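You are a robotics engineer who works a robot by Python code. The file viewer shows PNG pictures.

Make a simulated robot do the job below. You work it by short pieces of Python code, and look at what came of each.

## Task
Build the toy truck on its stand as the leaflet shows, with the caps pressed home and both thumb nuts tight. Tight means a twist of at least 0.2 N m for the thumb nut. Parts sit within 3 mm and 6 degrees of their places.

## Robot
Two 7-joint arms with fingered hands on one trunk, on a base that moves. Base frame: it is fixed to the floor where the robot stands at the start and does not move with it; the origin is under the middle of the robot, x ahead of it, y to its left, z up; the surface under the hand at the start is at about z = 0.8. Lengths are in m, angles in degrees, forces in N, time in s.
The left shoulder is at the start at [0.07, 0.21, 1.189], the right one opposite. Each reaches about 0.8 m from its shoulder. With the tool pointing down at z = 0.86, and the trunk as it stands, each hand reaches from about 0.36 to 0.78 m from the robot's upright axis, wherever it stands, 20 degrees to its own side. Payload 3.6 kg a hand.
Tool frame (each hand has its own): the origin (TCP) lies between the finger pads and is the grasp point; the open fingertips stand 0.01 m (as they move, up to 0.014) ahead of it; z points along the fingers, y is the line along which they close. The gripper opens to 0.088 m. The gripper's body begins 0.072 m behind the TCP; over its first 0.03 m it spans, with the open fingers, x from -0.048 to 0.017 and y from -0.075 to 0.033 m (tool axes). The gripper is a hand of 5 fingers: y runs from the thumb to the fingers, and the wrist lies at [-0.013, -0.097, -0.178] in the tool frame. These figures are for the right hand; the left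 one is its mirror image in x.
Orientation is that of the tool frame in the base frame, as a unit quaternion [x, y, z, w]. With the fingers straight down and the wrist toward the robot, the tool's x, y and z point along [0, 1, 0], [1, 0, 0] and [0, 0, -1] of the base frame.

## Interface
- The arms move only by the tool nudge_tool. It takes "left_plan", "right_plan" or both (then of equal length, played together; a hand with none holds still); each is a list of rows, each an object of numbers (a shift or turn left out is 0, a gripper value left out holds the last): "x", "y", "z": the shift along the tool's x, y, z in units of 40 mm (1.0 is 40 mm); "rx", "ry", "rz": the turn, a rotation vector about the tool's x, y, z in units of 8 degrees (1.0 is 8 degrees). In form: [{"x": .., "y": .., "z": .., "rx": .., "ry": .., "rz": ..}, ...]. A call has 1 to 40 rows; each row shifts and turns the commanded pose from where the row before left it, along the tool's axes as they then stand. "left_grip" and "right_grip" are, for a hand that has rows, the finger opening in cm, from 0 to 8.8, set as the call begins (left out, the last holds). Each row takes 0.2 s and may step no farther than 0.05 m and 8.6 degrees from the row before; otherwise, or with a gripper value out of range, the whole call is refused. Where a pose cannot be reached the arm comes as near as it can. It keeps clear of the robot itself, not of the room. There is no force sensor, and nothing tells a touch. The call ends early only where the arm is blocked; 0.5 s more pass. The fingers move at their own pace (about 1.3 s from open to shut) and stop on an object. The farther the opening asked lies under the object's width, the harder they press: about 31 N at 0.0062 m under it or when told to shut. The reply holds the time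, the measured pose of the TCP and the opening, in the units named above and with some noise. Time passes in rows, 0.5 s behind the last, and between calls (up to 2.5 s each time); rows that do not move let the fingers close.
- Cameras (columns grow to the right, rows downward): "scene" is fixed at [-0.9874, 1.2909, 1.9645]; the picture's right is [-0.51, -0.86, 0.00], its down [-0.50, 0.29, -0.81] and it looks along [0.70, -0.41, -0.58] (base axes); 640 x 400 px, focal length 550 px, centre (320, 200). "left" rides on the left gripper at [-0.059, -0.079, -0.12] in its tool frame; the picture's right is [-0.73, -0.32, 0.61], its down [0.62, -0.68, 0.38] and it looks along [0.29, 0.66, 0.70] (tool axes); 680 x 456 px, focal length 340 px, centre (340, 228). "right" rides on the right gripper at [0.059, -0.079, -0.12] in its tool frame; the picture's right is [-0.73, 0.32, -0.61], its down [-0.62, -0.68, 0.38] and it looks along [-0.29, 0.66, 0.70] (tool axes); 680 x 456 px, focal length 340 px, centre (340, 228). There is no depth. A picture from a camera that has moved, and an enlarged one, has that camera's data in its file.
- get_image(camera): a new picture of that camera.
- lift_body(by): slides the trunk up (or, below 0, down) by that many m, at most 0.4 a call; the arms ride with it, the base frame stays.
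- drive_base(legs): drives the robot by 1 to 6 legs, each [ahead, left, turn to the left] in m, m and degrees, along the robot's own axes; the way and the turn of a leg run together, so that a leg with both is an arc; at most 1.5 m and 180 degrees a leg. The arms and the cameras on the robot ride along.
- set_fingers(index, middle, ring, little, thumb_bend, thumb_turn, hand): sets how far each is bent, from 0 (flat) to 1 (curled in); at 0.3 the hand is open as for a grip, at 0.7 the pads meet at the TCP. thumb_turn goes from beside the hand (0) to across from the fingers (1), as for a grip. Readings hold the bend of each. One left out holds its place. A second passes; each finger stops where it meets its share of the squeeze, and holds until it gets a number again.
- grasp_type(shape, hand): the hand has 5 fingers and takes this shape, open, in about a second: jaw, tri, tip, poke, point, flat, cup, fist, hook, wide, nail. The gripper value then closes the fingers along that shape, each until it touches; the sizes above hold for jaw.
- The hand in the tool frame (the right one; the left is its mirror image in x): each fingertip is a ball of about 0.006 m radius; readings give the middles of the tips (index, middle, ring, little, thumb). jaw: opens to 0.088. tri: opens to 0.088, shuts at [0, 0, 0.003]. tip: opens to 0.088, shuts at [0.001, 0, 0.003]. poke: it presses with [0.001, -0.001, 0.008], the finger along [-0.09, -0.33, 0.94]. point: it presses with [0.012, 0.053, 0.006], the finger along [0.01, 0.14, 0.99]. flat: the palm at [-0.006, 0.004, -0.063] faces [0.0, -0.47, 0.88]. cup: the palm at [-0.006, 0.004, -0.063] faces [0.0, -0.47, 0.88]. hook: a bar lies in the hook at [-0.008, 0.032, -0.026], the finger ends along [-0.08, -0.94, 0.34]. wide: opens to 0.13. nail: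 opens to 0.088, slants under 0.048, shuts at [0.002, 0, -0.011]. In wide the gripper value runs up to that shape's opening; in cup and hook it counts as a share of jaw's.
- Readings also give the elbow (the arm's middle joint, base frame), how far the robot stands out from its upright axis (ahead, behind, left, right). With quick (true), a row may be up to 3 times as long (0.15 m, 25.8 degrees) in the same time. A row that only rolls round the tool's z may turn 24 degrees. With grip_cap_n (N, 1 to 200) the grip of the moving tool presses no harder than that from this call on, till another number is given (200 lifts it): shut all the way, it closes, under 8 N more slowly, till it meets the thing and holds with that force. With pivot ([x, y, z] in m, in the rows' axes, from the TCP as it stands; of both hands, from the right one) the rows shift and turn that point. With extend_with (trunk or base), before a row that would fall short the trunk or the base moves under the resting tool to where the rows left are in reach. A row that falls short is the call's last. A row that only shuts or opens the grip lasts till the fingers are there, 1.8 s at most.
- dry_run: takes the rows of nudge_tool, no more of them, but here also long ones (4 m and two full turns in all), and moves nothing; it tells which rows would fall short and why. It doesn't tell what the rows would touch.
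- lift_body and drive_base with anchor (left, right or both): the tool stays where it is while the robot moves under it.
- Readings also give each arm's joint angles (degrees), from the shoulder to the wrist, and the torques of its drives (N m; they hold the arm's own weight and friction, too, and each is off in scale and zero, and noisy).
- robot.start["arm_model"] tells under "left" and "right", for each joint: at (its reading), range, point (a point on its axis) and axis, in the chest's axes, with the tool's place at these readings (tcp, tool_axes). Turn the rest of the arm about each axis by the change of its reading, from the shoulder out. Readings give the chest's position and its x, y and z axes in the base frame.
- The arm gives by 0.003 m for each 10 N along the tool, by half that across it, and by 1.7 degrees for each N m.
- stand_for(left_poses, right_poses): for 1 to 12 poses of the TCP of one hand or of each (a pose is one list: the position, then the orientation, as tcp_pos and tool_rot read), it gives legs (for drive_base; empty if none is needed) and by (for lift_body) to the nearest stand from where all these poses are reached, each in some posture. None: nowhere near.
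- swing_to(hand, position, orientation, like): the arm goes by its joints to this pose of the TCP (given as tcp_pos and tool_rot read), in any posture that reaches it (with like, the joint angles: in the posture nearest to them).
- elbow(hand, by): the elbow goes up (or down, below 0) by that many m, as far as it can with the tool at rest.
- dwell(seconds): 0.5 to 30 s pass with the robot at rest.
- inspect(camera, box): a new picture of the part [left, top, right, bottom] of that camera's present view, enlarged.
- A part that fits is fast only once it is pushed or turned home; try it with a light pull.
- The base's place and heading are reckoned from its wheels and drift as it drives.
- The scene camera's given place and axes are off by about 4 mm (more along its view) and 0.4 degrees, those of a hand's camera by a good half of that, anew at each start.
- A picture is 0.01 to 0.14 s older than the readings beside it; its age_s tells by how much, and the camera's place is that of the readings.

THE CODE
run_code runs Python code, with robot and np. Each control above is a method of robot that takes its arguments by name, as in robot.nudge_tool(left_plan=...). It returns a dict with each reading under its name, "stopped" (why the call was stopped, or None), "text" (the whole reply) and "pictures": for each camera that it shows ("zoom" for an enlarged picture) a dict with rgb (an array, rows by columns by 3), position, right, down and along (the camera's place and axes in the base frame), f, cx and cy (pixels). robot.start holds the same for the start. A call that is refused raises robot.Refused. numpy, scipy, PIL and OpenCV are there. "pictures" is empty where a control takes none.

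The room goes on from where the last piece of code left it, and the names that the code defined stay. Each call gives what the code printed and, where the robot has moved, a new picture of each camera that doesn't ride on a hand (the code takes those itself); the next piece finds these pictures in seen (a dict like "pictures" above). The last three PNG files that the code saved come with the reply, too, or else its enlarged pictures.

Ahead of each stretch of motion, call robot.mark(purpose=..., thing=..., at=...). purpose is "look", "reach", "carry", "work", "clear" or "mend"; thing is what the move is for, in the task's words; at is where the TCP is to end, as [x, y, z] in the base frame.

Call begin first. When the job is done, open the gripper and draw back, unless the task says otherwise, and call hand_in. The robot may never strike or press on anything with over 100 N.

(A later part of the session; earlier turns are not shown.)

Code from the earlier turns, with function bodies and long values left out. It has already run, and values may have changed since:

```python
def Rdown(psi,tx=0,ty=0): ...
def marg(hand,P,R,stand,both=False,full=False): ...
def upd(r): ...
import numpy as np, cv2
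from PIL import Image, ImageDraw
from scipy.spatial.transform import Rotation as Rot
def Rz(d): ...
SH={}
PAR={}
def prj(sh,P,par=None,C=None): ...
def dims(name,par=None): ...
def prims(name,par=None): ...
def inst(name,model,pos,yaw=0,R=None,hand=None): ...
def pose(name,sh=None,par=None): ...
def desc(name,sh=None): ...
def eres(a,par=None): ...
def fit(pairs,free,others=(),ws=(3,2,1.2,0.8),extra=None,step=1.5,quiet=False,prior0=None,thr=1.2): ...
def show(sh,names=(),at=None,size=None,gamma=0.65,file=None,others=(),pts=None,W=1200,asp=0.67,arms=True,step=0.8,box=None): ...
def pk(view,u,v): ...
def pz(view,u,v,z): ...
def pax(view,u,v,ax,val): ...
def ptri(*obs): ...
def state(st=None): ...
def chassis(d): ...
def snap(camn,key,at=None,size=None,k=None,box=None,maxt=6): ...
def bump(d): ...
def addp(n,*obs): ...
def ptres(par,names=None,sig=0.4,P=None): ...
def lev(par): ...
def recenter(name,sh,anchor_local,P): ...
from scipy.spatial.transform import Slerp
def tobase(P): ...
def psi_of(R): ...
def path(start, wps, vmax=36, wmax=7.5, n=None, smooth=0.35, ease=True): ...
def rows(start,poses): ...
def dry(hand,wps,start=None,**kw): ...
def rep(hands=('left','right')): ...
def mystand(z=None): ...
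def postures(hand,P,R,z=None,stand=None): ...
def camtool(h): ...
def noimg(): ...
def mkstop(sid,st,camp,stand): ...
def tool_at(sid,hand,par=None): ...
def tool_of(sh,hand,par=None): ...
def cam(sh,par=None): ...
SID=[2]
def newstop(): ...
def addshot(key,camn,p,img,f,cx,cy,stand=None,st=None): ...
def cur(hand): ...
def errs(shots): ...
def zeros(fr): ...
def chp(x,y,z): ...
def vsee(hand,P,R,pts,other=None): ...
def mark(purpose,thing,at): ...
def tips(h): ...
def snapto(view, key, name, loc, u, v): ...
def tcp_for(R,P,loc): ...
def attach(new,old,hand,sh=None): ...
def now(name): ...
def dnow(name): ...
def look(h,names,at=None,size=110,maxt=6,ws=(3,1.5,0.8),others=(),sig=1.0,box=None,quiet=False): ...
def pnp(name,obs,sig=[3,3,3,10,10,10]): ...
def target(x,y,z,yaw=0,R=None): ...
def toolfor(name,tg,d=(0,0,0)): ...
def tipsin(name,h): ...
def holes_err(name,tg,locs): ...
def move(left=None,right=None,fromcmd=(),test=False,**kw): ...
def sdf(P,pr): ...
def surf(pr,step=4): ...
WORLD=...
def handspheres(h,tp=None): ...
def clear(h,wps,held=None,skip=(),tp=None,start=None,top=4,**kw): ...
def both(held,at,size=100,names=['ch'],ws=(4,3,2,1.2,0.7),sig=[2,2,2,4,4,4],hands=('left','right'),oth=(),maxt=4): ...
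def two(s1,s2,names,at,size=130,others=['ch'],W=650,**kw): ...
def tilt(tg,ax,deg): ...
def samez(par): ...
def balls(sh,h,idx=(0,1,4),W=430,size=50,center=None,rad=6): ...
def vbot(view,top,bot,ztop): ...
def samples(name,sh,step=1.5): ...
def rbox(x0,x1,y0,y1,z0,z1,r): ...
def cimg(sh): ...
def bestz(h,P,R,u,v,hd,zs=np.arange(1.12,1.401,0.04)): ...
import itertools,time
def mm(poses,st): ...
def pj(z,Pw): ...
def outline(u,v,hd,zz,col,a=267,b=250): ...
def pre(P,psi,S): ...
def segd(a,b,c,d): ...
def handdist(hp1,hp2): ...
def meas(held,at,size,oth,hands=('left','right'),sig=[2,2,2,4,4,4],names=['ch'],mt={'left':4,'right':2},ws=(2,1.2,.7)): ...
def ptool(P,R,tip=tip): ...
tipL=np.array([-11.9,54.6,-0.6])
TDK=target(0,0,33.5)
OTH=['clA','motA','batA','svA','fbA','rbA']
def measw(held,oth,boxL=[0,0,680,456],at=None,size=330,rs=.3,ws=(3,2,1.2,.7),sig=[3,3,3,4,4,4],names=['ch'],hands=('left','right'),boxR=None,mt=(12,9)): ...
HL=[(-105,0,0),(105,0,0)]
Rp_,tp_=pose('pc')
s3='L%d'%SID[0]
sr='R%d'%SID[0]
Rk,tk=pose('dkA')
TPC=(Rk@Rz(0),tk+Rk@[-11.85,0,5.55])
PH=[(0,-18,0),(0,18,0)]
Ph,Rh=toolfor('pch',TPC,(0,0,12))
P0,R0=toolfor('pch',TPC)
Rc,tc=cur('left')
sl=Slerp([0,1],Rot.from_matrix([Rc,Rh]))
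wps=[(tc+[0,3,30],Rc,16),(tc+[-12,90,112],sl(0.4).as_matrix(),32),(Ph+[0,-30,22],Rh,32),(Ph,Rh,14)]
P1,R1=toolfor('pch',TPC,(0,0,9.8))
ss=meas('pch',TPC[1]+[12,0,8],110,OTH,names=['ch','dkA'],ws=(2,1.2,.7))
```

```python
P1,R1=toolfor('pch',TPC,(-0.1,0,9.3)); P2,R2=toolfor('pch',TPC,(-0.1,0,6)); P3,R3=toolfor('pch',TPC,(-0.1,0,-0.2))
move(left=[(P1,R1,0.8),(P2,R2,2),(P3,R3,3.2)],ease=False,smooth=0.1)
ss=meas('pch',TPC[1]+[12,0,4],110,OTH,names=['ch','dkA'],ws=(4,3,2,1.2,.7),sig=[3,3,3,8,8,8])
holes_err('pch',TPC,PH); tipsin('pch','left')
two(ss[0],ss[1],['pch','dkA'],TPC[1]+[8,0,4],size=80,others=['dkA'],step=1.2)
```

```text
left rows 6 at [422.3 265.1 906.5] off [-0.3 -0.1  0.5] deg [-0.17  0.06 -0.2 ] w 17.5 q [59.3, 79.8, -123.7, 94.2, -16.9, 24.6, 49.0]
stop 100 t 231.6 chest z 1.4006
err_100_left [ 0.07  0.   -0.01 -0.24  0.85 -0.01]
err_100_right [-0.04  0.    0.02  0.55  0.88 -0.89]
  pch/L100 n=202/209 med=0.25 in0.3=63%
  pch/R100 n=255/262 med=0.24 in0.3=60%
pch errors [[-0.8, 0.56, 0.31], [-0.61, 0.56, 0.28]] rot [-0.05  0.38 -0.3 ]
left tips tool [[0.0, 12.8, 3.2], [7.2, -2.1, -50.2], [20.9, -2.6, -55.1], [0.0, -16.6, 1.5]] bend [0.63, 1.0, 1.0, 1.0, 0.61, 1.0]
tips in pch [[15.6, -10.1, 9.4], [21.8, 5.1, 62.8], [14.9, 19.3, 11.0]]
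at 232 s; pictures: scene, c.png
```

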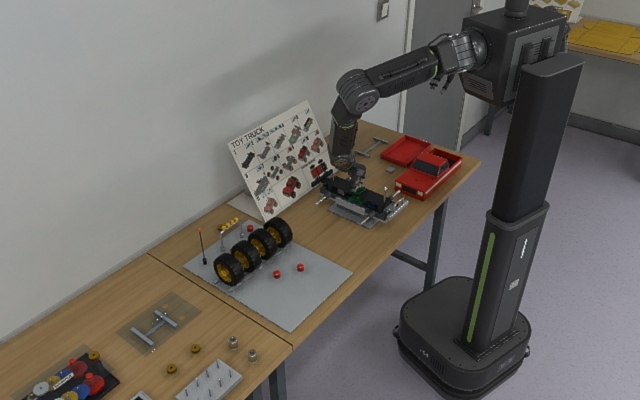

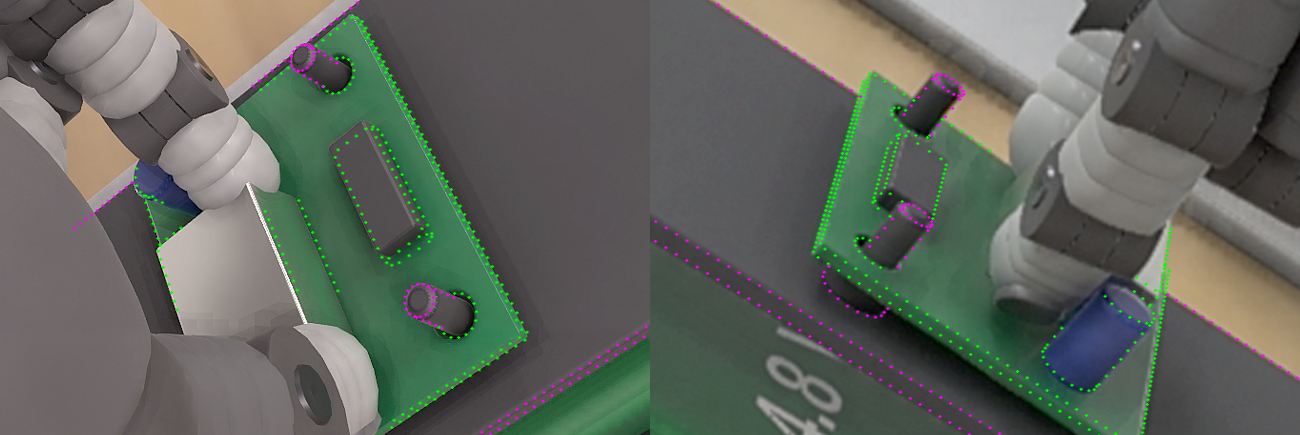

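```python
Rn,tn=now('pch'); inst('pcA','pcb2',tn,R=Rn); WORLD.append('pcA')
Rl,tl=cur('left'); Rp=Rdown(-90); SP=TPC[1]+TPC[0]@[0.6,0.5,3.9]; A=ptool(SP,Rp,tipL)
mark('clear','green circuit board',A+[0,0,32])
move(left=[],lg=29,n=0)
wl=[(tl+[0,0,20],Rl),(A+[0,0,32],Rp)]
clear('left',wl,skip=['pcA']); move(left=wl)
upd(robot.grasp_type(shape='point',hand='left')); newstop()
ss=meas('pcA',TPC[1]+[12,0,4],110,OTH,names=['ch','dkA'],ws=(4,3,2,1.2,.7),sig=[3,3,3,8,8,8])
holes_err('pcA',TPC,PH); print(tips('left')[0]-SP)
two(ss[0],ss[1],['pcA','dkA'],TPC[1]+[8,0,8],size=90,others=['dkA'],step=1.2)
```

```text
left rows 1 at [422.3 264.9 906.3] off [ 0.3 -1.  -0.2] deg [-0.08 -0.02 -0.01] w 29.1 q [59.3, 79.8, -123.7, 94.2, -16.8, 24.6, 49.0]
stop 101 t 233.2 chest z 1.4006
clear: hand-dkA 8.0 @1/12 [0.0, 20.0, 3.0]; hand-clA 31.4 @1/12 [0.0, 20.0, 3.0]; hand-batA 32.1 @1/12 [1.0, -21.0, 3.0]; hand-ch 35.2 @1/12 [1.0, -21.0, 3.0]
left rows 4 at [420.  318.1 935.3] off [0.1 0.3 0.3] deg [ 0.19 -0.12  0.01] w 29.1 q [63.2, 87.5, -124.0, 92.7, -23.8, 34.0, 51.5]
stop 102 t 234.6 chest z 1.4006
err_103_left [ 0.04  0.01  0.    0.15 -0.03  0.32]
err_103_right [-0.04  0.    0.03  0.56  0.91 -0.94]
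  pcA/L103 n=242/285 med=0.23 in0.3=62%
  pcA/R103 n=303/341 med=0.23 in0.3=60%
pcA errors [[-0.46, 0.01, 0.65], [-0.63, 0.01, 0.49]] rot [-0.26  4.56  0.26]
left tips tool [[-12.4, 57.1, -1.1], [8.1, -6.2, -45.7], [19.6, -7.6, -46.9], [-15.7, 27.6, -22.6]] bend [0.25, 0.98, 0.96, 0.95, 1.0, 0.57]
[-0.3914 -2.2317 38.7699]
at 236 s; pictures: scene, c.png
```

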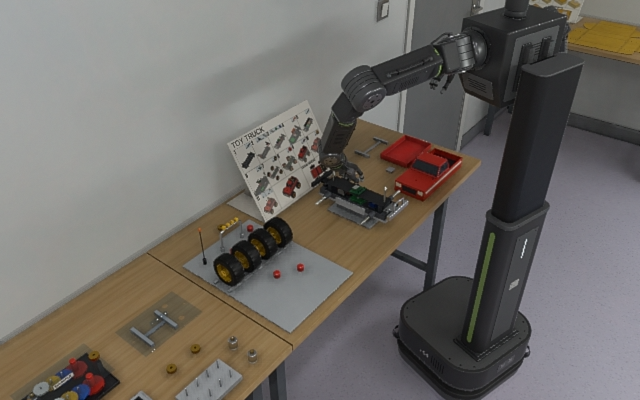

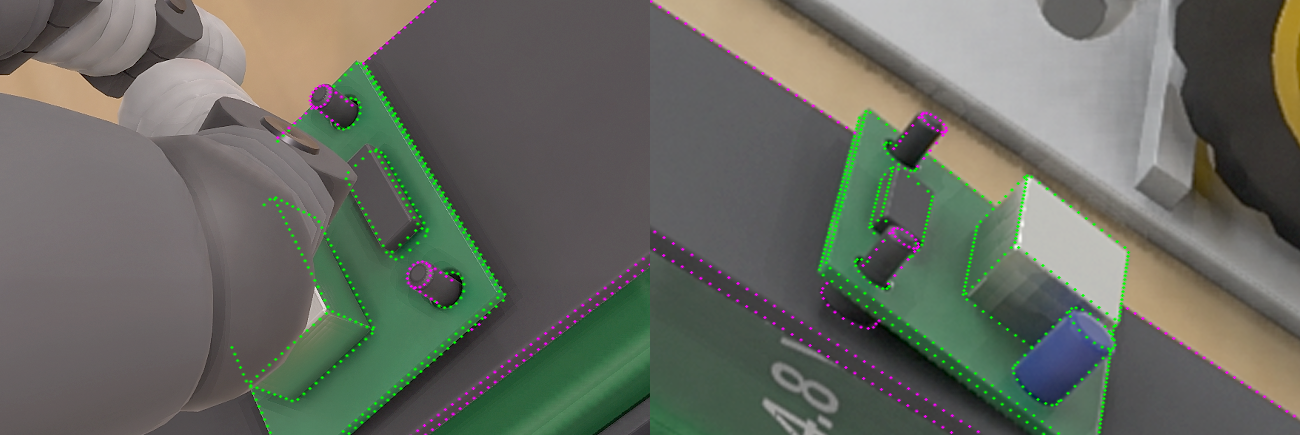

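```python
A=ptool(SP+[-0.3,1.0,0],Rp,tipL); mark('work','green circuit board',A)
move(left=[(A+[0,0,6],Rp,20),(A,Rp,8),(A+[0,0,-12],Rp,5)],hold=1); print(tips('left')[0]-SP)
sr='R%d'%SID[0]; snap('right',sr,at=TPC[1]+[12,0,4],size=110,maxt=2); PAR['err_%d_right'%SID[0]][:]=PAR['err_103_right']
fit([('pcA',sr)],{'pose_pcA':[1,.2,1,.5,8,.5]},ws=(3,2,1.2,.7),others=['ch','dkA']); holes_err('pcA',TPC,PH)
mark('clear','green circuit board',A+[0,0,40])
move(left=[(A+[0,0,25],Rp,14)],fromcmd=['left'])
ss=meas('pcA',TPC[1]+[12,0,4],110,OTH,names=['ch','dkA'],ws=(4,3,2,1.2,.7),sig=[3,3,3,8,8,8])
holes_err('pcA',TPC,PH)
two(sr,ss[1],['pcA','dkA'],TPC[1]+[8,0,8],size=80,others=['dkA'],step=1.2)
```

```text
left rows 7 at [420.4 317.6 897.2] off [ 0.9 -1.2  6.1] deg [-2.49  0.42  0.09] w 0.2 q [53.6, 79.2, -121.8, 81.9, -6.5, 37.5, 36.5]
stop 104 t 238.3 chest z 1.4001
left tips tool [[-11.6, 58.1, -1.9], [7.9, -6.6, -48.6], [21.3, -7.7, -52.7], [-13.9, 26.3, -23.3]] bend [0.25, 1.0, 1.0, 1.0, 0.98, 0.87]
[ 0.9918 -3.6095  4.0332]
  pcA/R104 n=257/279 med=0.19 in0.3=66%
pcA errors [[0.89, -0.07, -1.31], [0.68, -0.07, -1.11]] rot [ 0.31 -0.17  0.33]
left rows 5 at [421.1 318.9 926.1] off [ 1.5  0.1 -1.9] deg [-0.18  0.07 -0.03] w 0.2 q [60.7, 85.8, -123.1, 90.3, -20.0, 34.6, 48.1]
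stop 105 t 239.7 chest z 1.4012
err_105_left [ 0.03  0.   -0.   -0.98  1.01  1.  ]
err_105_right [ 0.01 -0.04 -0.01 -0.96  1.21  0.16]
  pcA/L105 n=203/254 med=0.28 in0.3=54%
  pcA/R105 n=319/342 med=0.24 in0.3=61%
pcA errors [[0.43, 1.12, -0.35], [0.26, 1.12, 0.16]] rot [0.79 3.52 0.28]
at 240 s; pictures: scene, c.png
```

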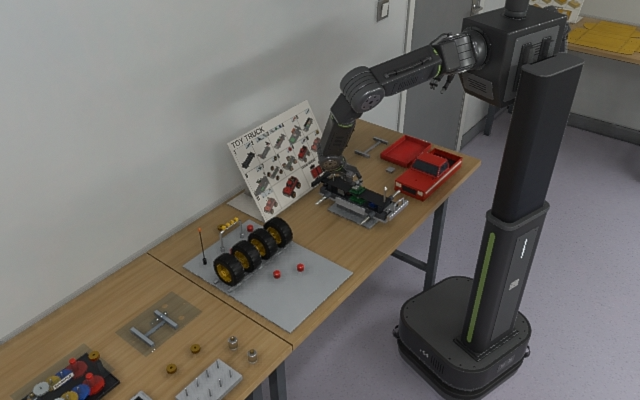

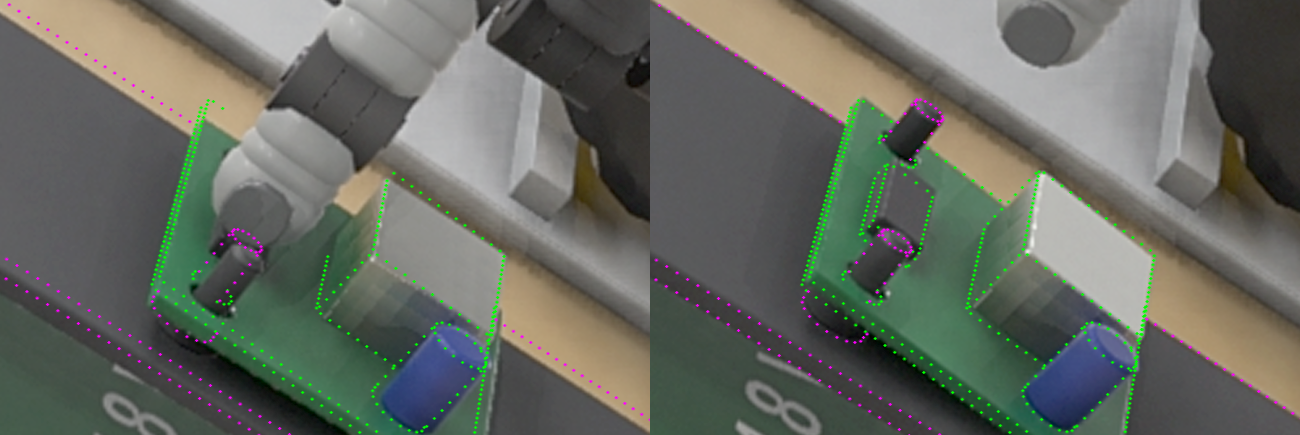

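```python
sl_,sr_='L%dw'%SID[0],'R%dw'%SID[0]
snap('left',sl_,box=[200,100,680,456],maxt=9); snap('right',sr_,at=chp(0,0,40),size=330,maxt=12)
for h,s_ in (('left',sl_),('right',sr_)):
    k='err_%d_%s'%(SID[0],h); fit([('ch',s_)],{k:[.2,.2,.2,2,2,2]},ws=(3,1.5,.8),others=['ch','dkA','pcA']+OTH); print(PAR[k].round(2))
fit([('dkA',sl_),('dkA',sr_)],{'pose_dkA':[2,2,3,3,3,3]},ws=(3,2,1.2,.7),others=['ch','pcA']); holes_err('dkA',TDK,HL)
Rk,tk=pose('dkA'); TPC=(Rk,tk+Rk@[-11.85,0,5.55])
fit([('pcA',ss[0]),('pcA',ss[1])],{'pose_pcA':[2,2,3,5,5,3]},ws=(2,1.2,.7),others=['ch','dkA']); holes_err('pcA',TPC,PH)
a=show(ss[1],[],at=TPC[1]+[12,0,4],size=70,W=700,file=False,gamma=.5); b=show('R103',[],at=TPC[1]+[12,0,4],size=70,W=700,file=False,gamma=.5)
Image.fromarray(np.hstack([b,a])).save('c.png')
```

```text
ch/L105w n=1509/1560 med=0.05 in0.3=91%
[ 0.04 -0.08 -0.02 -0.9   0.59  0.18]
  ch/R105w n=1796/1817 med=0.13 in0.3=82%
[ 0.11 -0.01 -0.01 -0.75  1.03 -0.73]
  dkA/L105w n=349/350 med=0.11 in0.3=96%
  dkA/R105w n=622/628 med=0.12 in0.3=71%
dkA errors [[0.6, 0.76, 0.94], [0.6, 0.65, 0.97]] rot [-0.07 -0.01 -0.03]
  pcA/L105 n=212/255 med=0.29 in0.3=52%
  pcA/R105 n=318/341 med=0.26 in0.3=57%
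pcA errors [[0.24, 0.67, -0.13], [-0.1, 0.67, 0.37]] rot [0.77 4.   0.56]
Traceback (most recent call last):
  File "code159", line 9, in <module>
    Image.fromarray(np.hstack([b,a])).save('c.png')
                    ~~~~~~~~~^^^^^^^
ValueError: all the input array dimensions except for the concatenation axis must match exactly, but along dimension 0, the array at index 0 has size 469 and the array at index 1 has size 468
at 240 s; pictures: 1294_zoom.png, 1295_zoom.png, 1296_zoom.png
```

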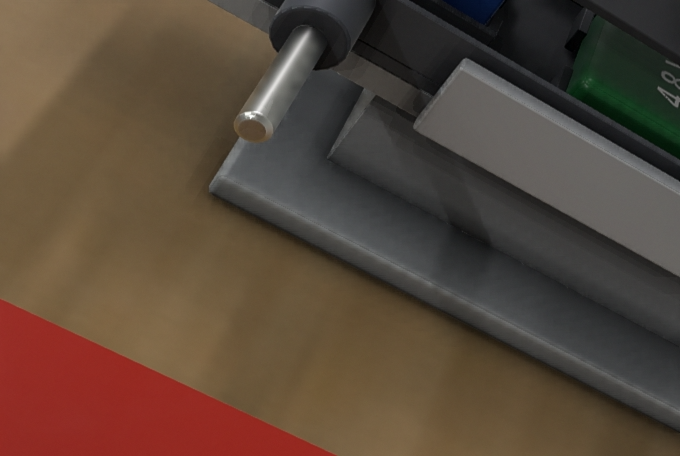

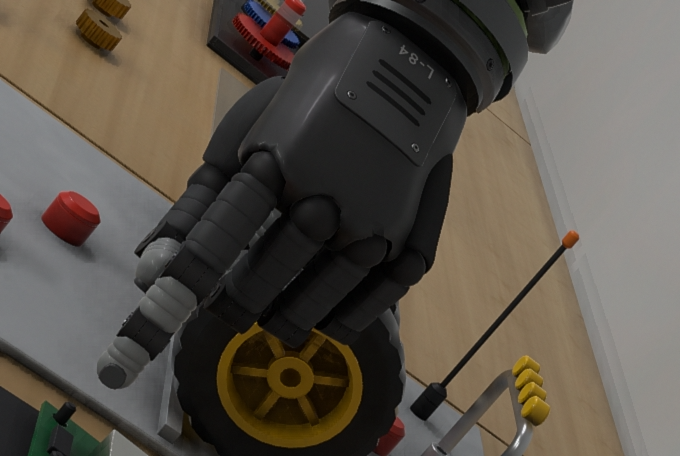

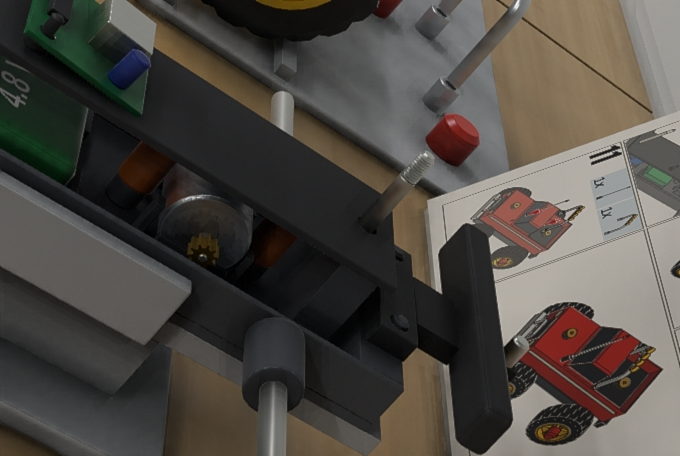

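```python
for nm,sid in (('pq1',103),('pq2',105)):
    R_,t_=pose('pcA'); inst(nm,'pcb2',t_,R=R_)
for sid in (103,):
    for h in ('left','right'):
        s_='%s%d'%(h[0].upper(),sid)
fit([('pq1','L103'),('pq1','R103')],{'pose_pq1':[2,2,3,5,5,3]},ws=(2,1.2,.7),others=['ch','dkA'],quiet=True)
prs=[('pc','L94'),('pc','R94'),('pc','L95'),('pch','L99'),('pch','R99'),('pq1','L103'),('pq1','R103'),('pq2','L105'),('pq2','R105')]
fr={'shape_pcb2':[1]*19,'pose_pc':[2,2,2,3,3,2],'pose_pch':[2,2,2,3,3,2],'pose_pq1':[2,2,2,3,3,2],'pose_pq2':[2,2,2,3,3,2]}
for k in ('94_right','95_left','99_right','103_right','105_right'): fr['err_'+k]=[.05,.05,.05,1.5,1.5,1.5]
fit(prs,fr,ws=(1.5,1.2,.8,.6),others=['dkA'])
print({k:round(float(v),2) for k,v in vars(dims('pcb2')).items()}); print(desc('pc'),desc('pq1'),desc('pq2'),dnow('pch'),sep='\n')
two('L105','R105',['pq2','dkA'],TPC[1]+[12,0,6],size=75,others=['dkA'],step=1.2)
```

```text
pc/L94 n=372/377 med=0.05 in0.3=95%
  pc/R94 n=344/364 med=0.11 in0.3=87%
  pc/L95 n=276/282 med=0.04 in0.3=98%
  pch/L99 n=212/220 med=0.05 in0.3=93%
  pch/R99 n=281/282 med=0.16 in0.3=71%
  pq1/L103 n=232/273 med=0.05 in0.3=95%
  pq1/R103 n=312/338 med=0.18 in0.3=74%
  pq2/L105 n=199/252 med=0.05 in0.3=92%
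  pq2/R105 n=321/341 med=0.18 in0.3=70%
{'x0': -5.94, 'x1': 33.71, 'y': 24.05, 't': 1.82, 'rh': 2.42, 'bx0': 12.25, 'bx1': 28.24, 'by0': -7.03, 'by1': 14.95, 'bz': 11.59, 'kx0': -1.67, 'kx1': 4.27, 'ky0': -7.38, 'ky1': 8.84, 'kz': 4.18, 'cx': 24.08, 'cy': -15.69, 'cz': 12.71, 'cr': 3.39}
pc: [453.44 -39.25 806.99]  rx -0.21 ry -0.42 yaw 5.73
pq1: [406.92 262.53 893.92]  rx -0.11 ry 5.26 yaw 0.44
pq2: [407.63 263.64 893.8 ]  rx 0.17 ry 4.98 yaw 0.39
pch: [404.91 317.12 913.3 ] rx 0.02 ry 0.39 yaw -1.50
at 240 s; pictures: c.png
```

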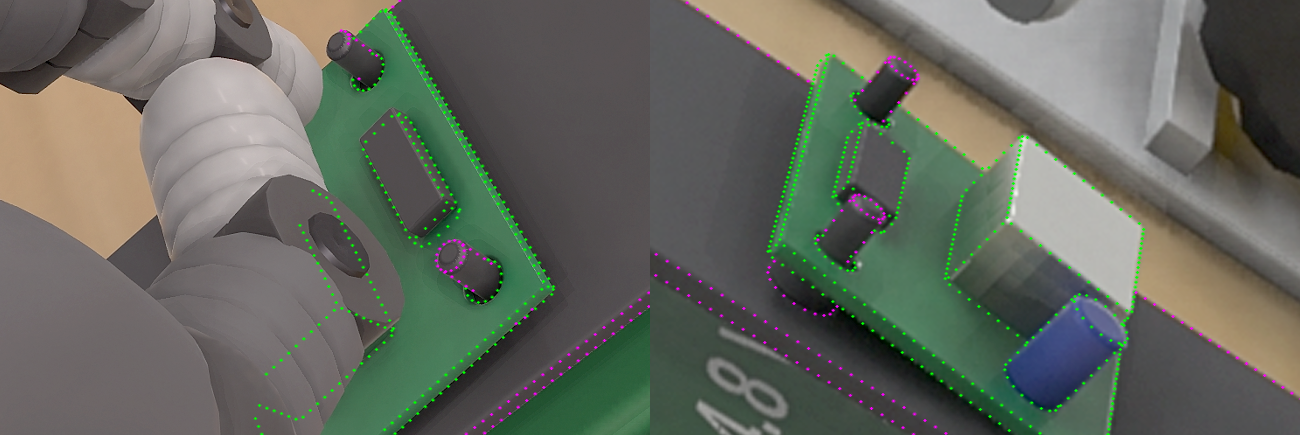

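```python
print(desc('leaf'),prims('leaf')[0])
Rl_,tl_=pose('leaf'); c_=prims('leaf')[0]; LC=tl_+Rl_@c_[1]
out=[]
for k in SH:
    try:
        if 'img' not in SH[k]: continue
        uv=prj(k,np.array([LC]))[0]; h,w=SH[k]['img'].shape[:2]; C=cam(k)[1]; d=np.linalg.norm(C-LC)
        if 20<uv[0]<w-20 and 20<uv[1]<h-20 and (LC-C)@cam(k)[0][:,2]>0: out.append((round(float(SH[k]['f']/d),2),k,int(d),(w,h)))
    except Exception as e: pass
print(sorted(out,reverse=True)[:10])
import os; print(sorted(os.listdir('.'))[:80])
```

```text
leaf: [0. 0. 0.]  rx 0.00 ry 0.00 yaw 0.00 ('obox', array([705.7, 300. , 934.2]), array([  2., 211., 150.]), array([[ 0.8746,  0.    ,  0.4848],
       [ 0.    ,  1.    ,  0.    ],
       [-0.4848,  0.    ,  0.8746]]))
[(2.92, 'R4', 465, (2016, 900)), (2.12, 'L87', 401, (1700, 1140)), (1.65, 'S2', 1997, (636, 396)), (1.53, 'L36_', 222, (680, 456)), (1.49, 'L35_', 227, (680, 456)), (1.46, 'L34_', 233, (680, 456)), (1.13, 'L39_', 299, (680, 456)), (1.13, 'L0hand', 478, (680, 456)), (1.09, 'L41_', 310, (680, 456)), (0.91, 'R2_', 374, (680, 456))]
['.link', '.mark', '.new', '.shown', 'L0a.png', 'L0b.png', 'L0c.png', 'L0d.png', 'L0e.png', 'L0hand.png', 'L1.png', 'L12.png', 'L15.png', 'L17.png', 'L18.png', 'L1b.png', 'L2.png', 'L23.png', 'L26.png', 'L28.png', 'L3.png', 'L30.png', 'L33.png', 'L34.png', 'L3_.png', 'L4.png', 'L43.png', 'L45.png', 'L4_.png', 'L5.png', 'L51.png', 'L53.png', 'L54.png', 'L7.png', 'L8.png', 'R0a.png', 'R0b.png', 'R1.png', 'R17.png', 'R18.png', 'R19.png', 'R1a.png', 'R1b.png', 'R1c.png', 'R20.png', 'R21.png', 'R23.png', 'R26.png', 'R27.png', 'R28.png', 'R3.png', 'R34.png', 'R4.png', 'R41m.png', 'R41s.png', 'S0.png', 'S0a.png', 'S0b.png', 'S0c.png', 'S0d.png', 'S0e.png', 'S0f.png', 'S0g.png', 'S0h.png', 'S0hand.png', 'S0hand2.png',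 'S15.png', 'S17.png', 'S2.png', 'S23.png', 'S25.png', 'S4.png', 'S41.png', 'S5.png', 'S7.png', 'S8.png', 'S8w.png', 'a.png', 'b.png', 'c.png']
at 240 s; pictures: none, as the robot has not moved
```

```python
Rr_,tr_=cur('right'); print(vsee('right',tr_,Rr_,[LC,LC+[0,200,0],LC+[0,-200,0]],other=(cur('left')[1],cur('left')[0])))
snap('scene','Sleaf',at=LC,size=480,maxt=6)
def rect(k,res=0.32):
    ys=np.arange(211,-211,-res); zs=np.arange(150,-150,-res); Y,Zz=np.meshgrid(ys,zs); P=LC+np.stack([np.full_like(Y,-2),Y,Zz],-1).reshape(-1,3)@c_[3].T
    uv=prj(k,P).reshape(Y.shape+(2,)).astype(np.float32)-0.5
    return cv2.remap(SH[k]['img'],uv[...,0],uv[...,1],cv2.INTER_CUBIC)
Image.fromarray(rect('R4')).save('c.png'); Image.fromarray(rect('Sleaf')).save('d.png')
```

```text
[(326, 237, 779, 'X'), (311, 197, 948, 'ok'), (349, 298, 627, 'ok')]
at 240 s; pictures: c.png, d.png
```

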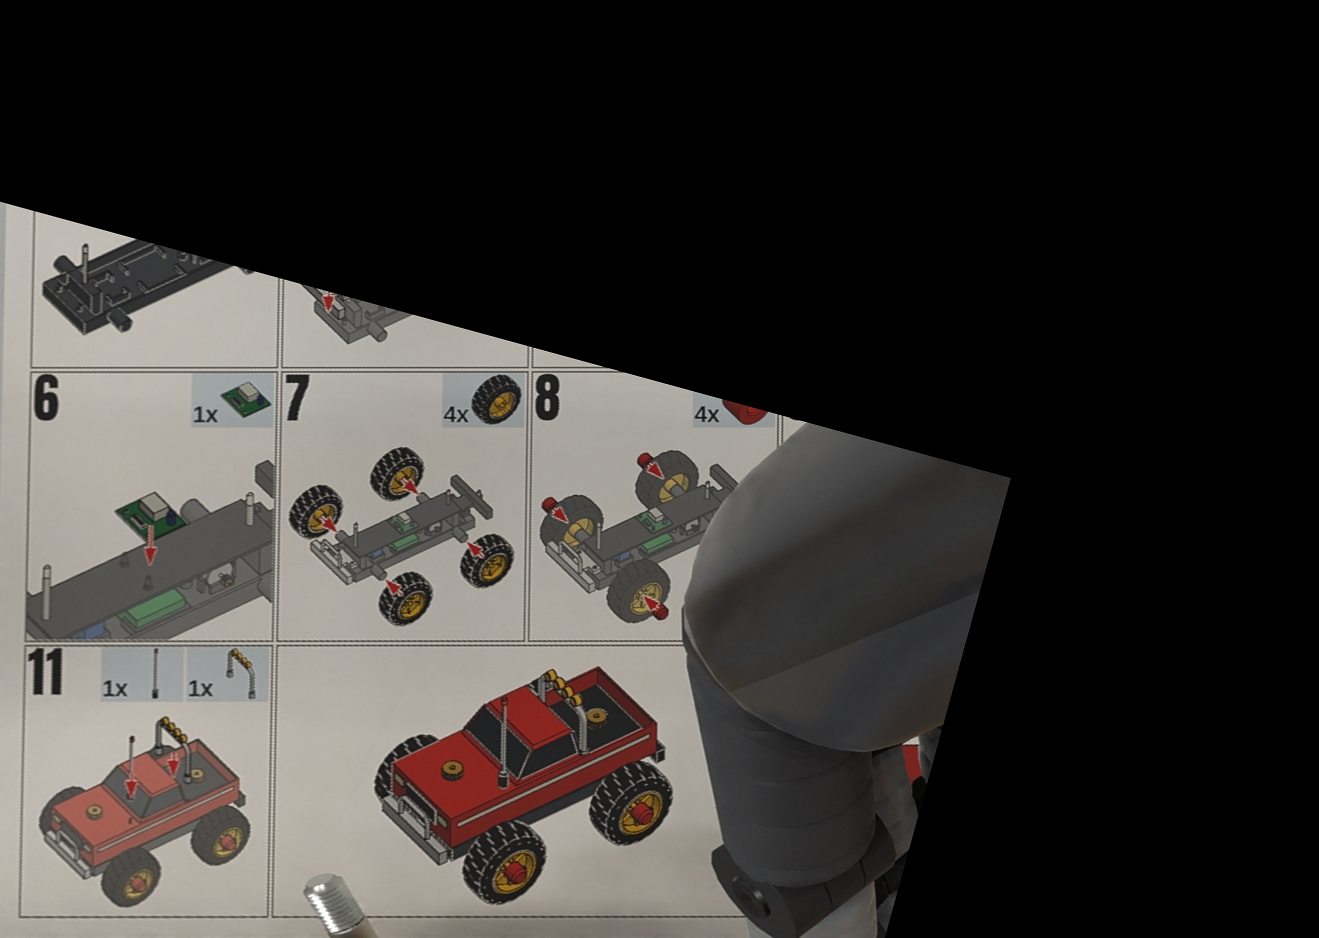

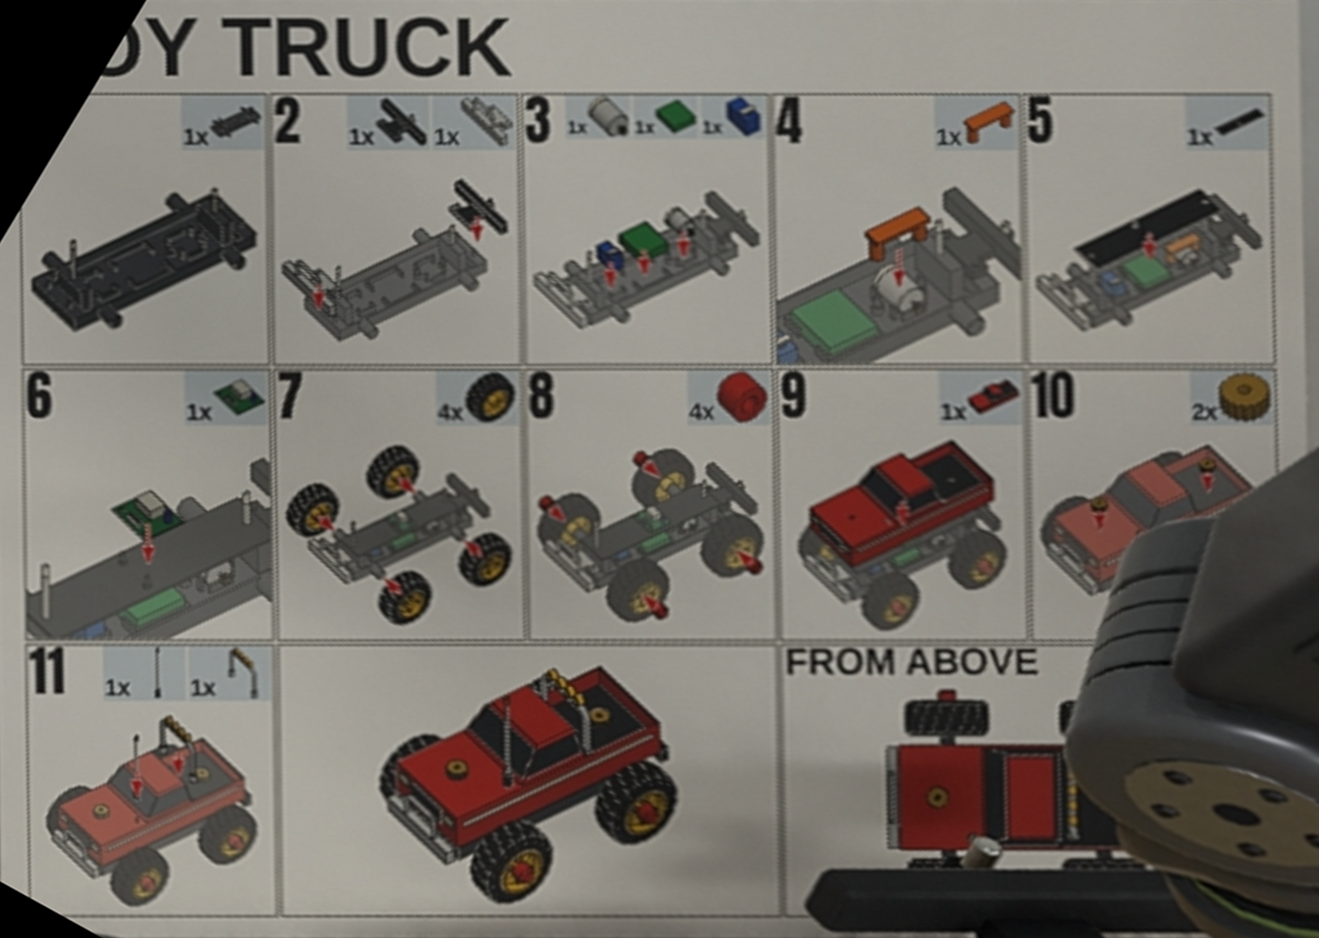

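```python
k='err_104_right'; fit([('ch','R104')],{k:[.05,.05,.05,3,.5,3]},ws=(4,3,1.5,.8),others=['ch','dkA','pcA']+OTH); print(PAR[k].round(2),PAR['err_103_right'].round(2))
R_,t_=pose('dkA'); inst('dq','deck',t_,R=R_); inst('pq3','pcb2',TPC[1],R=TPC[0])
fit([('dq','R104')],{'pose_dq':[2,.3,3,2,1,.2]},ws=(3,2,1.2,.7),others=['pq3']); holes_err('dq',TDK,HL)
fit([('pq3','R104')],{'pose_pq3':[2,.3,3,2,5,1]},ws=(3,2,1.2,.7),others=['dq']); holes_err('pq3',TPC,PH)
show('R104',['pq3','dq','ch'],at=TPC[1]+[12,0,0],size=110,W=1200,file='c',step=1.5,others=OTH)
```

```text
ch/R104 n=612/629 med=0.12 in0.3=82%
[-0.05  0.05  0.03 -0.65  1.02 -0.09] [-0.05  0.    0.02  0.91  1.46 -1.15]
  dq/R104 n=407/415 med=0.16 in0.3=70%
dq errors [[0.43, 0.97, -0.11], [0.43, 0.31, 0.39]] rot [ 0.21 -0.14 -0.18]
  pq3/R104 n=274/276 med=0.18 in0.3=65%
pq3 errors [[-0.5, -0.02, -1.35], [-0.84, -0.03, -0.78]] rot [ 0.91 -0.41  0.55]
at 240 s; pictures: c.png
```

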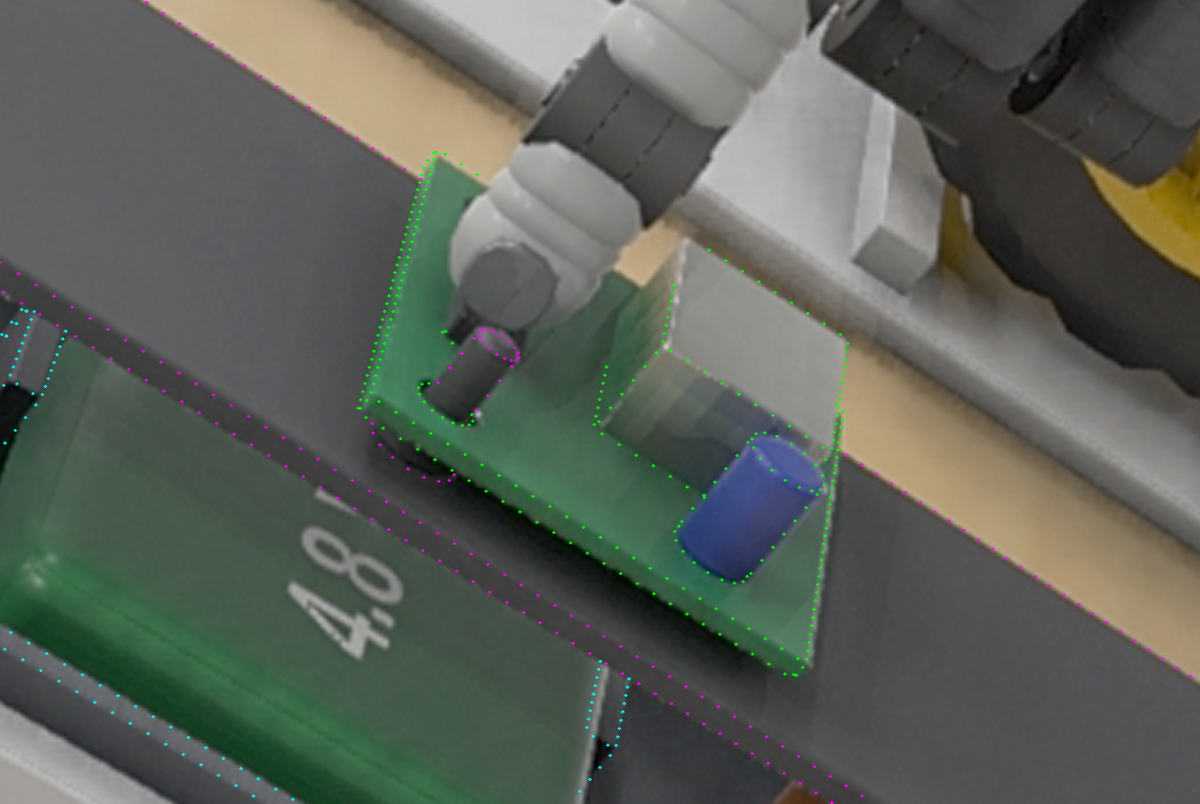

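```python
SP=TPC[1]+TPC[0]@[0.6,0.5,4.2]; A=ptool(SP+[0.0,1.5,0],Rp,np.array([-12,56.5,-1.2])); mark('work','green circuit board',A)
move(left=[(A+[0,0,5],Rp,14),(A,Rp,6),(A+[0,2.0,-21],Rp,6)],hold=2); print(tips('left')[0]-SP)
sr='R%d'%SID[0]; snap('right',sr,at=TPC[1]+[12,0,4],size=110,maxt=2)
mark('clear','green circuit board',A+[0,0,40])
move(left=[(A+[0,0,0],Rp,10),(A+[0,0,25],Rp,16)],fromcmd=['left'])
R_,t_=pose('pq2'); inst('pcA','pcb2',t_,R=R_)
ss=meas('pcA',TPC[1]+[12,0,4],110,OTH,names=['ch','dkA'],ws=(4,3,2,1.2,.7),sig=[3,3,3,8,8,8])
holes_err('pcA',TPC,PH)
two(sr,ss[1],['pcA'],TPC[1]+[8,0,8],size=80,others=[],step=1.2)
```

```text
left rows 10 at [420.3 319.9 893.3] off [ 0.2 -3.8 11.6] deg [-3.59  0.5   0.07] w 0.2 q [50.9, 78.2, -120.0, 79.1, -4.0, 40.1, 34.2]
stop 106 t 242.3 chest z 1.4004
left tips tool [[-13.6, 60.8, -4.0], [7.9, -6.6, -48.6], [21.3, -7.7, -52.7], [-13.9, 26.3, -23.3]] bend [0.21, 1.0, 1.0, 1.0, 0.98, 0.87]
[-1.3124 -4.2273  3.3582]
left rows 6 at [420.2 321.5 927.6] off [ 0.1 -0.2 -0.1] deg [-0.23  0.11 -0.09] w 80.6 q [59.6, 86.4, -121.7, 90.4, -20.5, 35.0, 48.3]
stop 107 t 244.2 chest z 1.4007
err_107_left [ 0.02 -0.02 -0.04 -0.08  0.26  0.53]
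err_107_right [-0.01  0.03 -0.07 -1.12 -0.22 -0.51]
  pcA/L107 n=207/263 med=0.07 in0.3=88%
  pcA/R107 n=297/339 med=0.19 in0.3=77%
pcA errors [[-1.75, 0.36, 0.09], [-1.89, 0.36, 0.19]] rot [0.15 5.36 0.22]
at 244 s; pictures: scene, c.png
```

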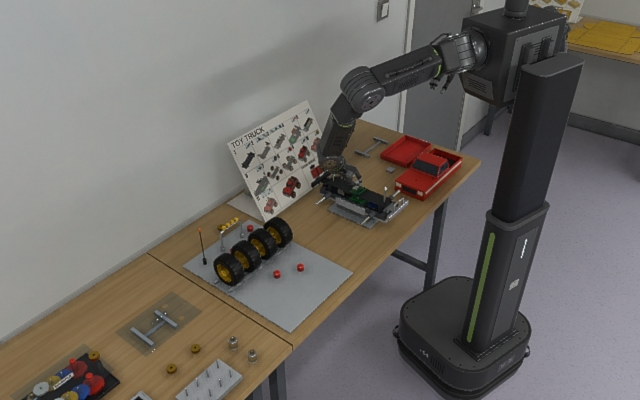

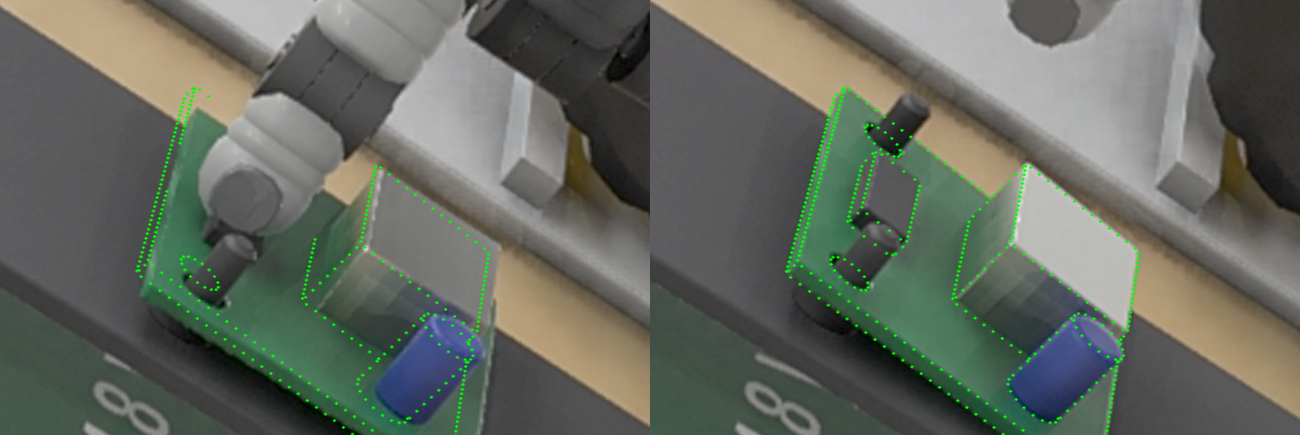

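```python
def Rhor(sgn,roll=0):
    # tool z along sgn*v, tool y down, rolled about z
    z=np.array([0,sgn,0.]); y=np.array([0,0,-1.]); R=np.array([np.cross(y,z),y,z]).T
    return R@Rot.from_euler('z',roll,degrees=True).as_matrix()
def bm(h,P,Rs,st): return max(marg(h,np.array(P,float)/1000,R,st) for R in Rs)
ZW=897
items={
'Rw1':('right',(515,574,ZW),[Rdown(90)]),'Rw2':('right',(515,648,ZW),[Rdown(90)]),'RpF':('right',(327,150,ZW),[Rdown(90)]),'RpR':('right',(511,150,ZW),[Rdown(90)]),
'Lw1-':('left',(515,574,ZW),[Rdown(-90)]),'Lw2-':('left',(515,648,ZW),[Rdown(-90)]),'LpF-':('left',(327,140,ZW),[Rdown(-90)]),'LpR-':('left',(511,140,ZW),[Rdown(-90)]),
'Lw3+':('left',(515,721,ZW),[Rdown(90)]),'Lw4+':('left',(515,794,ZW),[Rdown(90)]),'LpF':('left',(327,370,ZW),[Rdown(-90)]),'LpR':('left',(511,370,ZW),[Rdown(-90)]),
'RcA':('right',(385,621,820),[Rdown(p) for p in (30,60,90)]),'RcB':('right',(422,688,820),[Rdown(p) for p in (30,60,90)]),'RcC':('right',(644,574,820),[Rdown(p) for p in (30,60,90)]),
'RcF':('right',(327,135,861),[Rhor(1,r) for r in (-45,0,45)]),'RcR':('right',(511,135,861),[Rhor(1,r) for r in (-45,0,45)]),
'LcC':('left',(644,574,820),[Rdown(p) for p in (-60,-30,0)]),'LcD':('left',(602,693,820),[Rdown(p) for p in (-60,-30,0)]),
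'LcF':('left',(327,390,861),[Rhor(-1,r) for r in (-45,0,45)]),'LcR':('left',(511,390,861),[Rhor(-1,r) for r in (-45,0,45)])}
print(list(items))
keysA=['Rw1','Rw2','RpF','RpR','Lw3+','Lw4+','LpF','LpR','RcA','RcB','RcF','RcR','LcC','LcD','LcF','LcR']
keysB=['Lw1-','Lw2-','LpF-','LpR-','Lw3+','Lw4+','LpF','LpR','RcA','RcB','RcF','RcR','LcC','LcD','LcF','LcR']
allr=[]
for u,v,hd,z in itertools.product((-0.06,-0.02,0.02),(0.3,0.35,0.4,0.45,0.5),(-10,0,10,20),(1.2,1.27,1.34,1.4)):
    allr.append(((u,v,hd,z),{k:bm(*it,(u,v,z,hd)) for k,it in items.items()}))
for keys in (keysA,keysB):
    rs=sorted(allr,key=lambda r:-min(r[1][k] for k in keys))
    print(keys)
    for st,m_ in rs[:8]: print(st,[int(m_[k]) for k in keys])
```

```text
['Rw1', 'Rw2', 'RpF', 'RpR', 'Lw1-', 'Lw2-', 'LpF-', 'LpR-', 'Lw3+', 'Lw4+', 'LpF', 'LpR', 'RcA', 'RcB', 'RcC', 'RcF', 'RcR', 'LcC', 'LcD', 'LcF', 'LcR']
['Rw1', 'Rw2', 'RpF', 'RpR', 'Lw3+', 'Lw4+', 'LpF', 'LpR', 'RcA', 'RcB', 'RcF', 'RcR', 'LcC', 'LcD', 'LcF', 'LcR']
(0.02, 0.4, 10, 1.27) [34, 18, 19, 32, 6, 8, 31, 29, 28, 13, 22, 26, 35, 50, 39, 43]
(0.02, 0.4, 20, 1.2) [41, 38, 8, 30, 6, 6, 32, 16, 42, 31, 25, 26, 23, 43, 33, 37]
(0.02, 0.45, 10, 1.27) [42, 29, 25, 28, 6, 6, 34, 20, 38, 24, 20, 19, 29, 50, 40, 37]
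(0.02, 0.45, 20, 1.2) [43, 42, 16, 24, 5, 5, 25, 7, 36, 40, 19, 20, 16, 39, 32, 30]
(0.02, 0.5, 10, 1.27) [44, 39, 32, 22, 5, 5, 27, 10, 45, 33, 15, 9, 22, 46, 43, 30]
(-0.02, 0.4, 10, 1.2) [33, 16, 17, 24, 4, 6, 32, 25, 30, 16, 23, 28, 32, 46, 34, 45]
(-0.02, 0.45, 10, 1.2) [39, 28, 24, 20, 4, 5, 34, 16, 39, 26, 19, 21, 25, 48, 33, 38]
(0.02, 0.35, 10, 1.2) [27, 9, 6, 30, 3, 7, 19, 36, 21, 5, 26, 36, 46, 47, 26, 55]
['Lw1-', 'Lw2-', 'LpF-', 'LpR-', 'Lw3+', 'Lw4+', 'LpF', 'LpR', 'RcA', 'RcB', 'RcF', 'RcR', 'LcC', 'LcD', 'LcF', 'LcR']
(0.02, 0.45, -10, 1.2) [37, 30, 14, 6, 2, 9, 14, 40, 18, 3, 27, 21, 46, 51, 30, 50]
(0.02, 0.4, 0, 1.2) [33, 27, 13, 0, 1, 2, 16, 39, 19, 4, 27, 30, 48, 50, 32, 48]
(0.02, 0.4, -10, 1.27) [38, 32, 23, 16, 3, 10, 16, 43, 7, -1, 31, 25, 54, 60, 36, 55]
(0.02, 0.35, 10, 1.2) [26, 20, 12, -5, 3, 7, 19, 36, 21, 5, 26, 36, 46, 47, 26, 55]
(0.02, 0.3, 10, 1.2) [22, 14, 21, 8, 4, 8, 17, 36, 11, -5, 21, 41, 48, 48, 26, 51]
(-0.02, 0.35, 0, 1.2) [25, 19, 22, 6, 4, 9, 19, 35, 8, -5, 33, 33, 48, 48, 26, 55]
(0.02, 0.35, 0, 1.2) [30, 22, 22, 14, 1, 6, 11, 40, 9, -6, 30, 36, 49, 50, 30, 48]
(0.02, 0.45, -10, 1.27) [41, 35, 14, -6, 3, 4, 22, 44, 17, 0, 25, 15, 54, 59, 37, 56]
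at 244 s; pictures: none, as the robot has not moved
```

```python
def wp(C,psi,ty,rad=36):
    R=Rdown(psi,0,ty); return np.array(C,float)-rad*R[:,2],R
TY=(-60,-45,-30,-15,0,15,30,45,60)
def bw(h,C,psi,st,tys=TY):
    m_=[marg(h,wp(C,psi,t)[0]/1000,wp(C,psi,t)[1],st) for t in tys]; i=int(np.argmax(m_)); return int(m_[i]),tys[i]
print(Rdown(90,0,30)[:,2],Rdown(-90,0,30)[:,2])
for st in [(0.02,0.42,1.27,10),(0.02,0.45,1.3,10),(-0.02,0.45,1.27,0),(-0.05,0.45,1.25,0),(0.02,0.42,1.35,10),(-0.05,0.45,1.2,10)]:
    print(st)
    for nm,h,C,psi in [('Lw3+','left',(515,721,858),90),('Lw4+','left',(515,794,858),90),('LpF-','left',(327,370,861),-90),('LpR-','left',(511,370,861),-90),('Lw4-','left',(515,794,858),-90),('LpF+','left',(327,370,861),90),('LpR+','left',(511,370,861),90),('Rw1-','right',(515,574,858),-90),('RpF-','right',(327,370,861),-90),('RpF+','right',(327,370,861),90)]:
        print('  ',nm,bw(h,C,psi,st),end='')
    print()
```

```text
[-0.5    0.    -0.866] [ 0.5    0.    -0.866]
(0.02, 0.42, 1.27, 10)
   Lw3+ (27, -60)   Lw4+ (32, -60)   LpF- (37, -15)   LpR- (40, 60)   Lw4- (40, 45)   LpF+ (0, -60)   LpR+ (-5, -60)   Rw1- (-9, 30)   RpF- (6, 0)   RpF+ (35, 30)
(0.02, 0.45, 1.3, 10)
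   Lw3+ (25, -60)   Lw4+ (30, -60)   LpF- (35, 0)   LpR- (33, 60)   Lw4- (41, 30)   LpF+ (-4, -60)   LpR+ (-7, -15)   Rw1- (-4, 15)   RpF- (5, 0)   RpF+ (36, 30)
(-0.02, 0.45, 1.27, 0)
   Lw3+ (24, -60)   Lw4+ (30, -60)   LpF- (41, -15)   LpR- (43, 45)   Lw4- (42, 45)   LpF+ (-5, -60)   LpR+ (-6, -30)   Rw1- (-3, 60)   RpF- (10, 60)   RpF+ (37, 15)
(-0.05, 0.45, 1.25, 0)
   Lw3+ (12, -60)   Lw4+ (22, -60)   LpF- (40, 0)   LpR- (42, 60)   Lw4- (43, 45)   LpF+ (-5, -60)   LpR+ (-6, -60)   Rw1- (-3, 45)   RpF- (9, 60)   RpF+ (35, 15)
(0.02, 0.42, 1.35, 10)
   Lw3+ (23, -45)   Lw4+ (28, -45)   LpF- (41, 60)   LpR- (35, 60)   Lw4- (36, 30)   LpF+ (-2, -45)   LpR+ (-3, -60)   Rw1- (-12, 30)   RpF- (5, 45)   RpF+ (39, 30)
(-0.05, 0.45, 1.2, 10)
   Lw3+ (8, -15)   Lw4+ (8, -15)   LpF- (33, 0)   LpR- (32, 60)   Lw4- (43, 45)   LpF+ (-6, -60)   LpR+ (-11, -60)   Rw1- (-4, 30)   RpF- (5, 15)   RpF+ (28, 15)
at 244 s; pictures: none, as the robot has not moved
```

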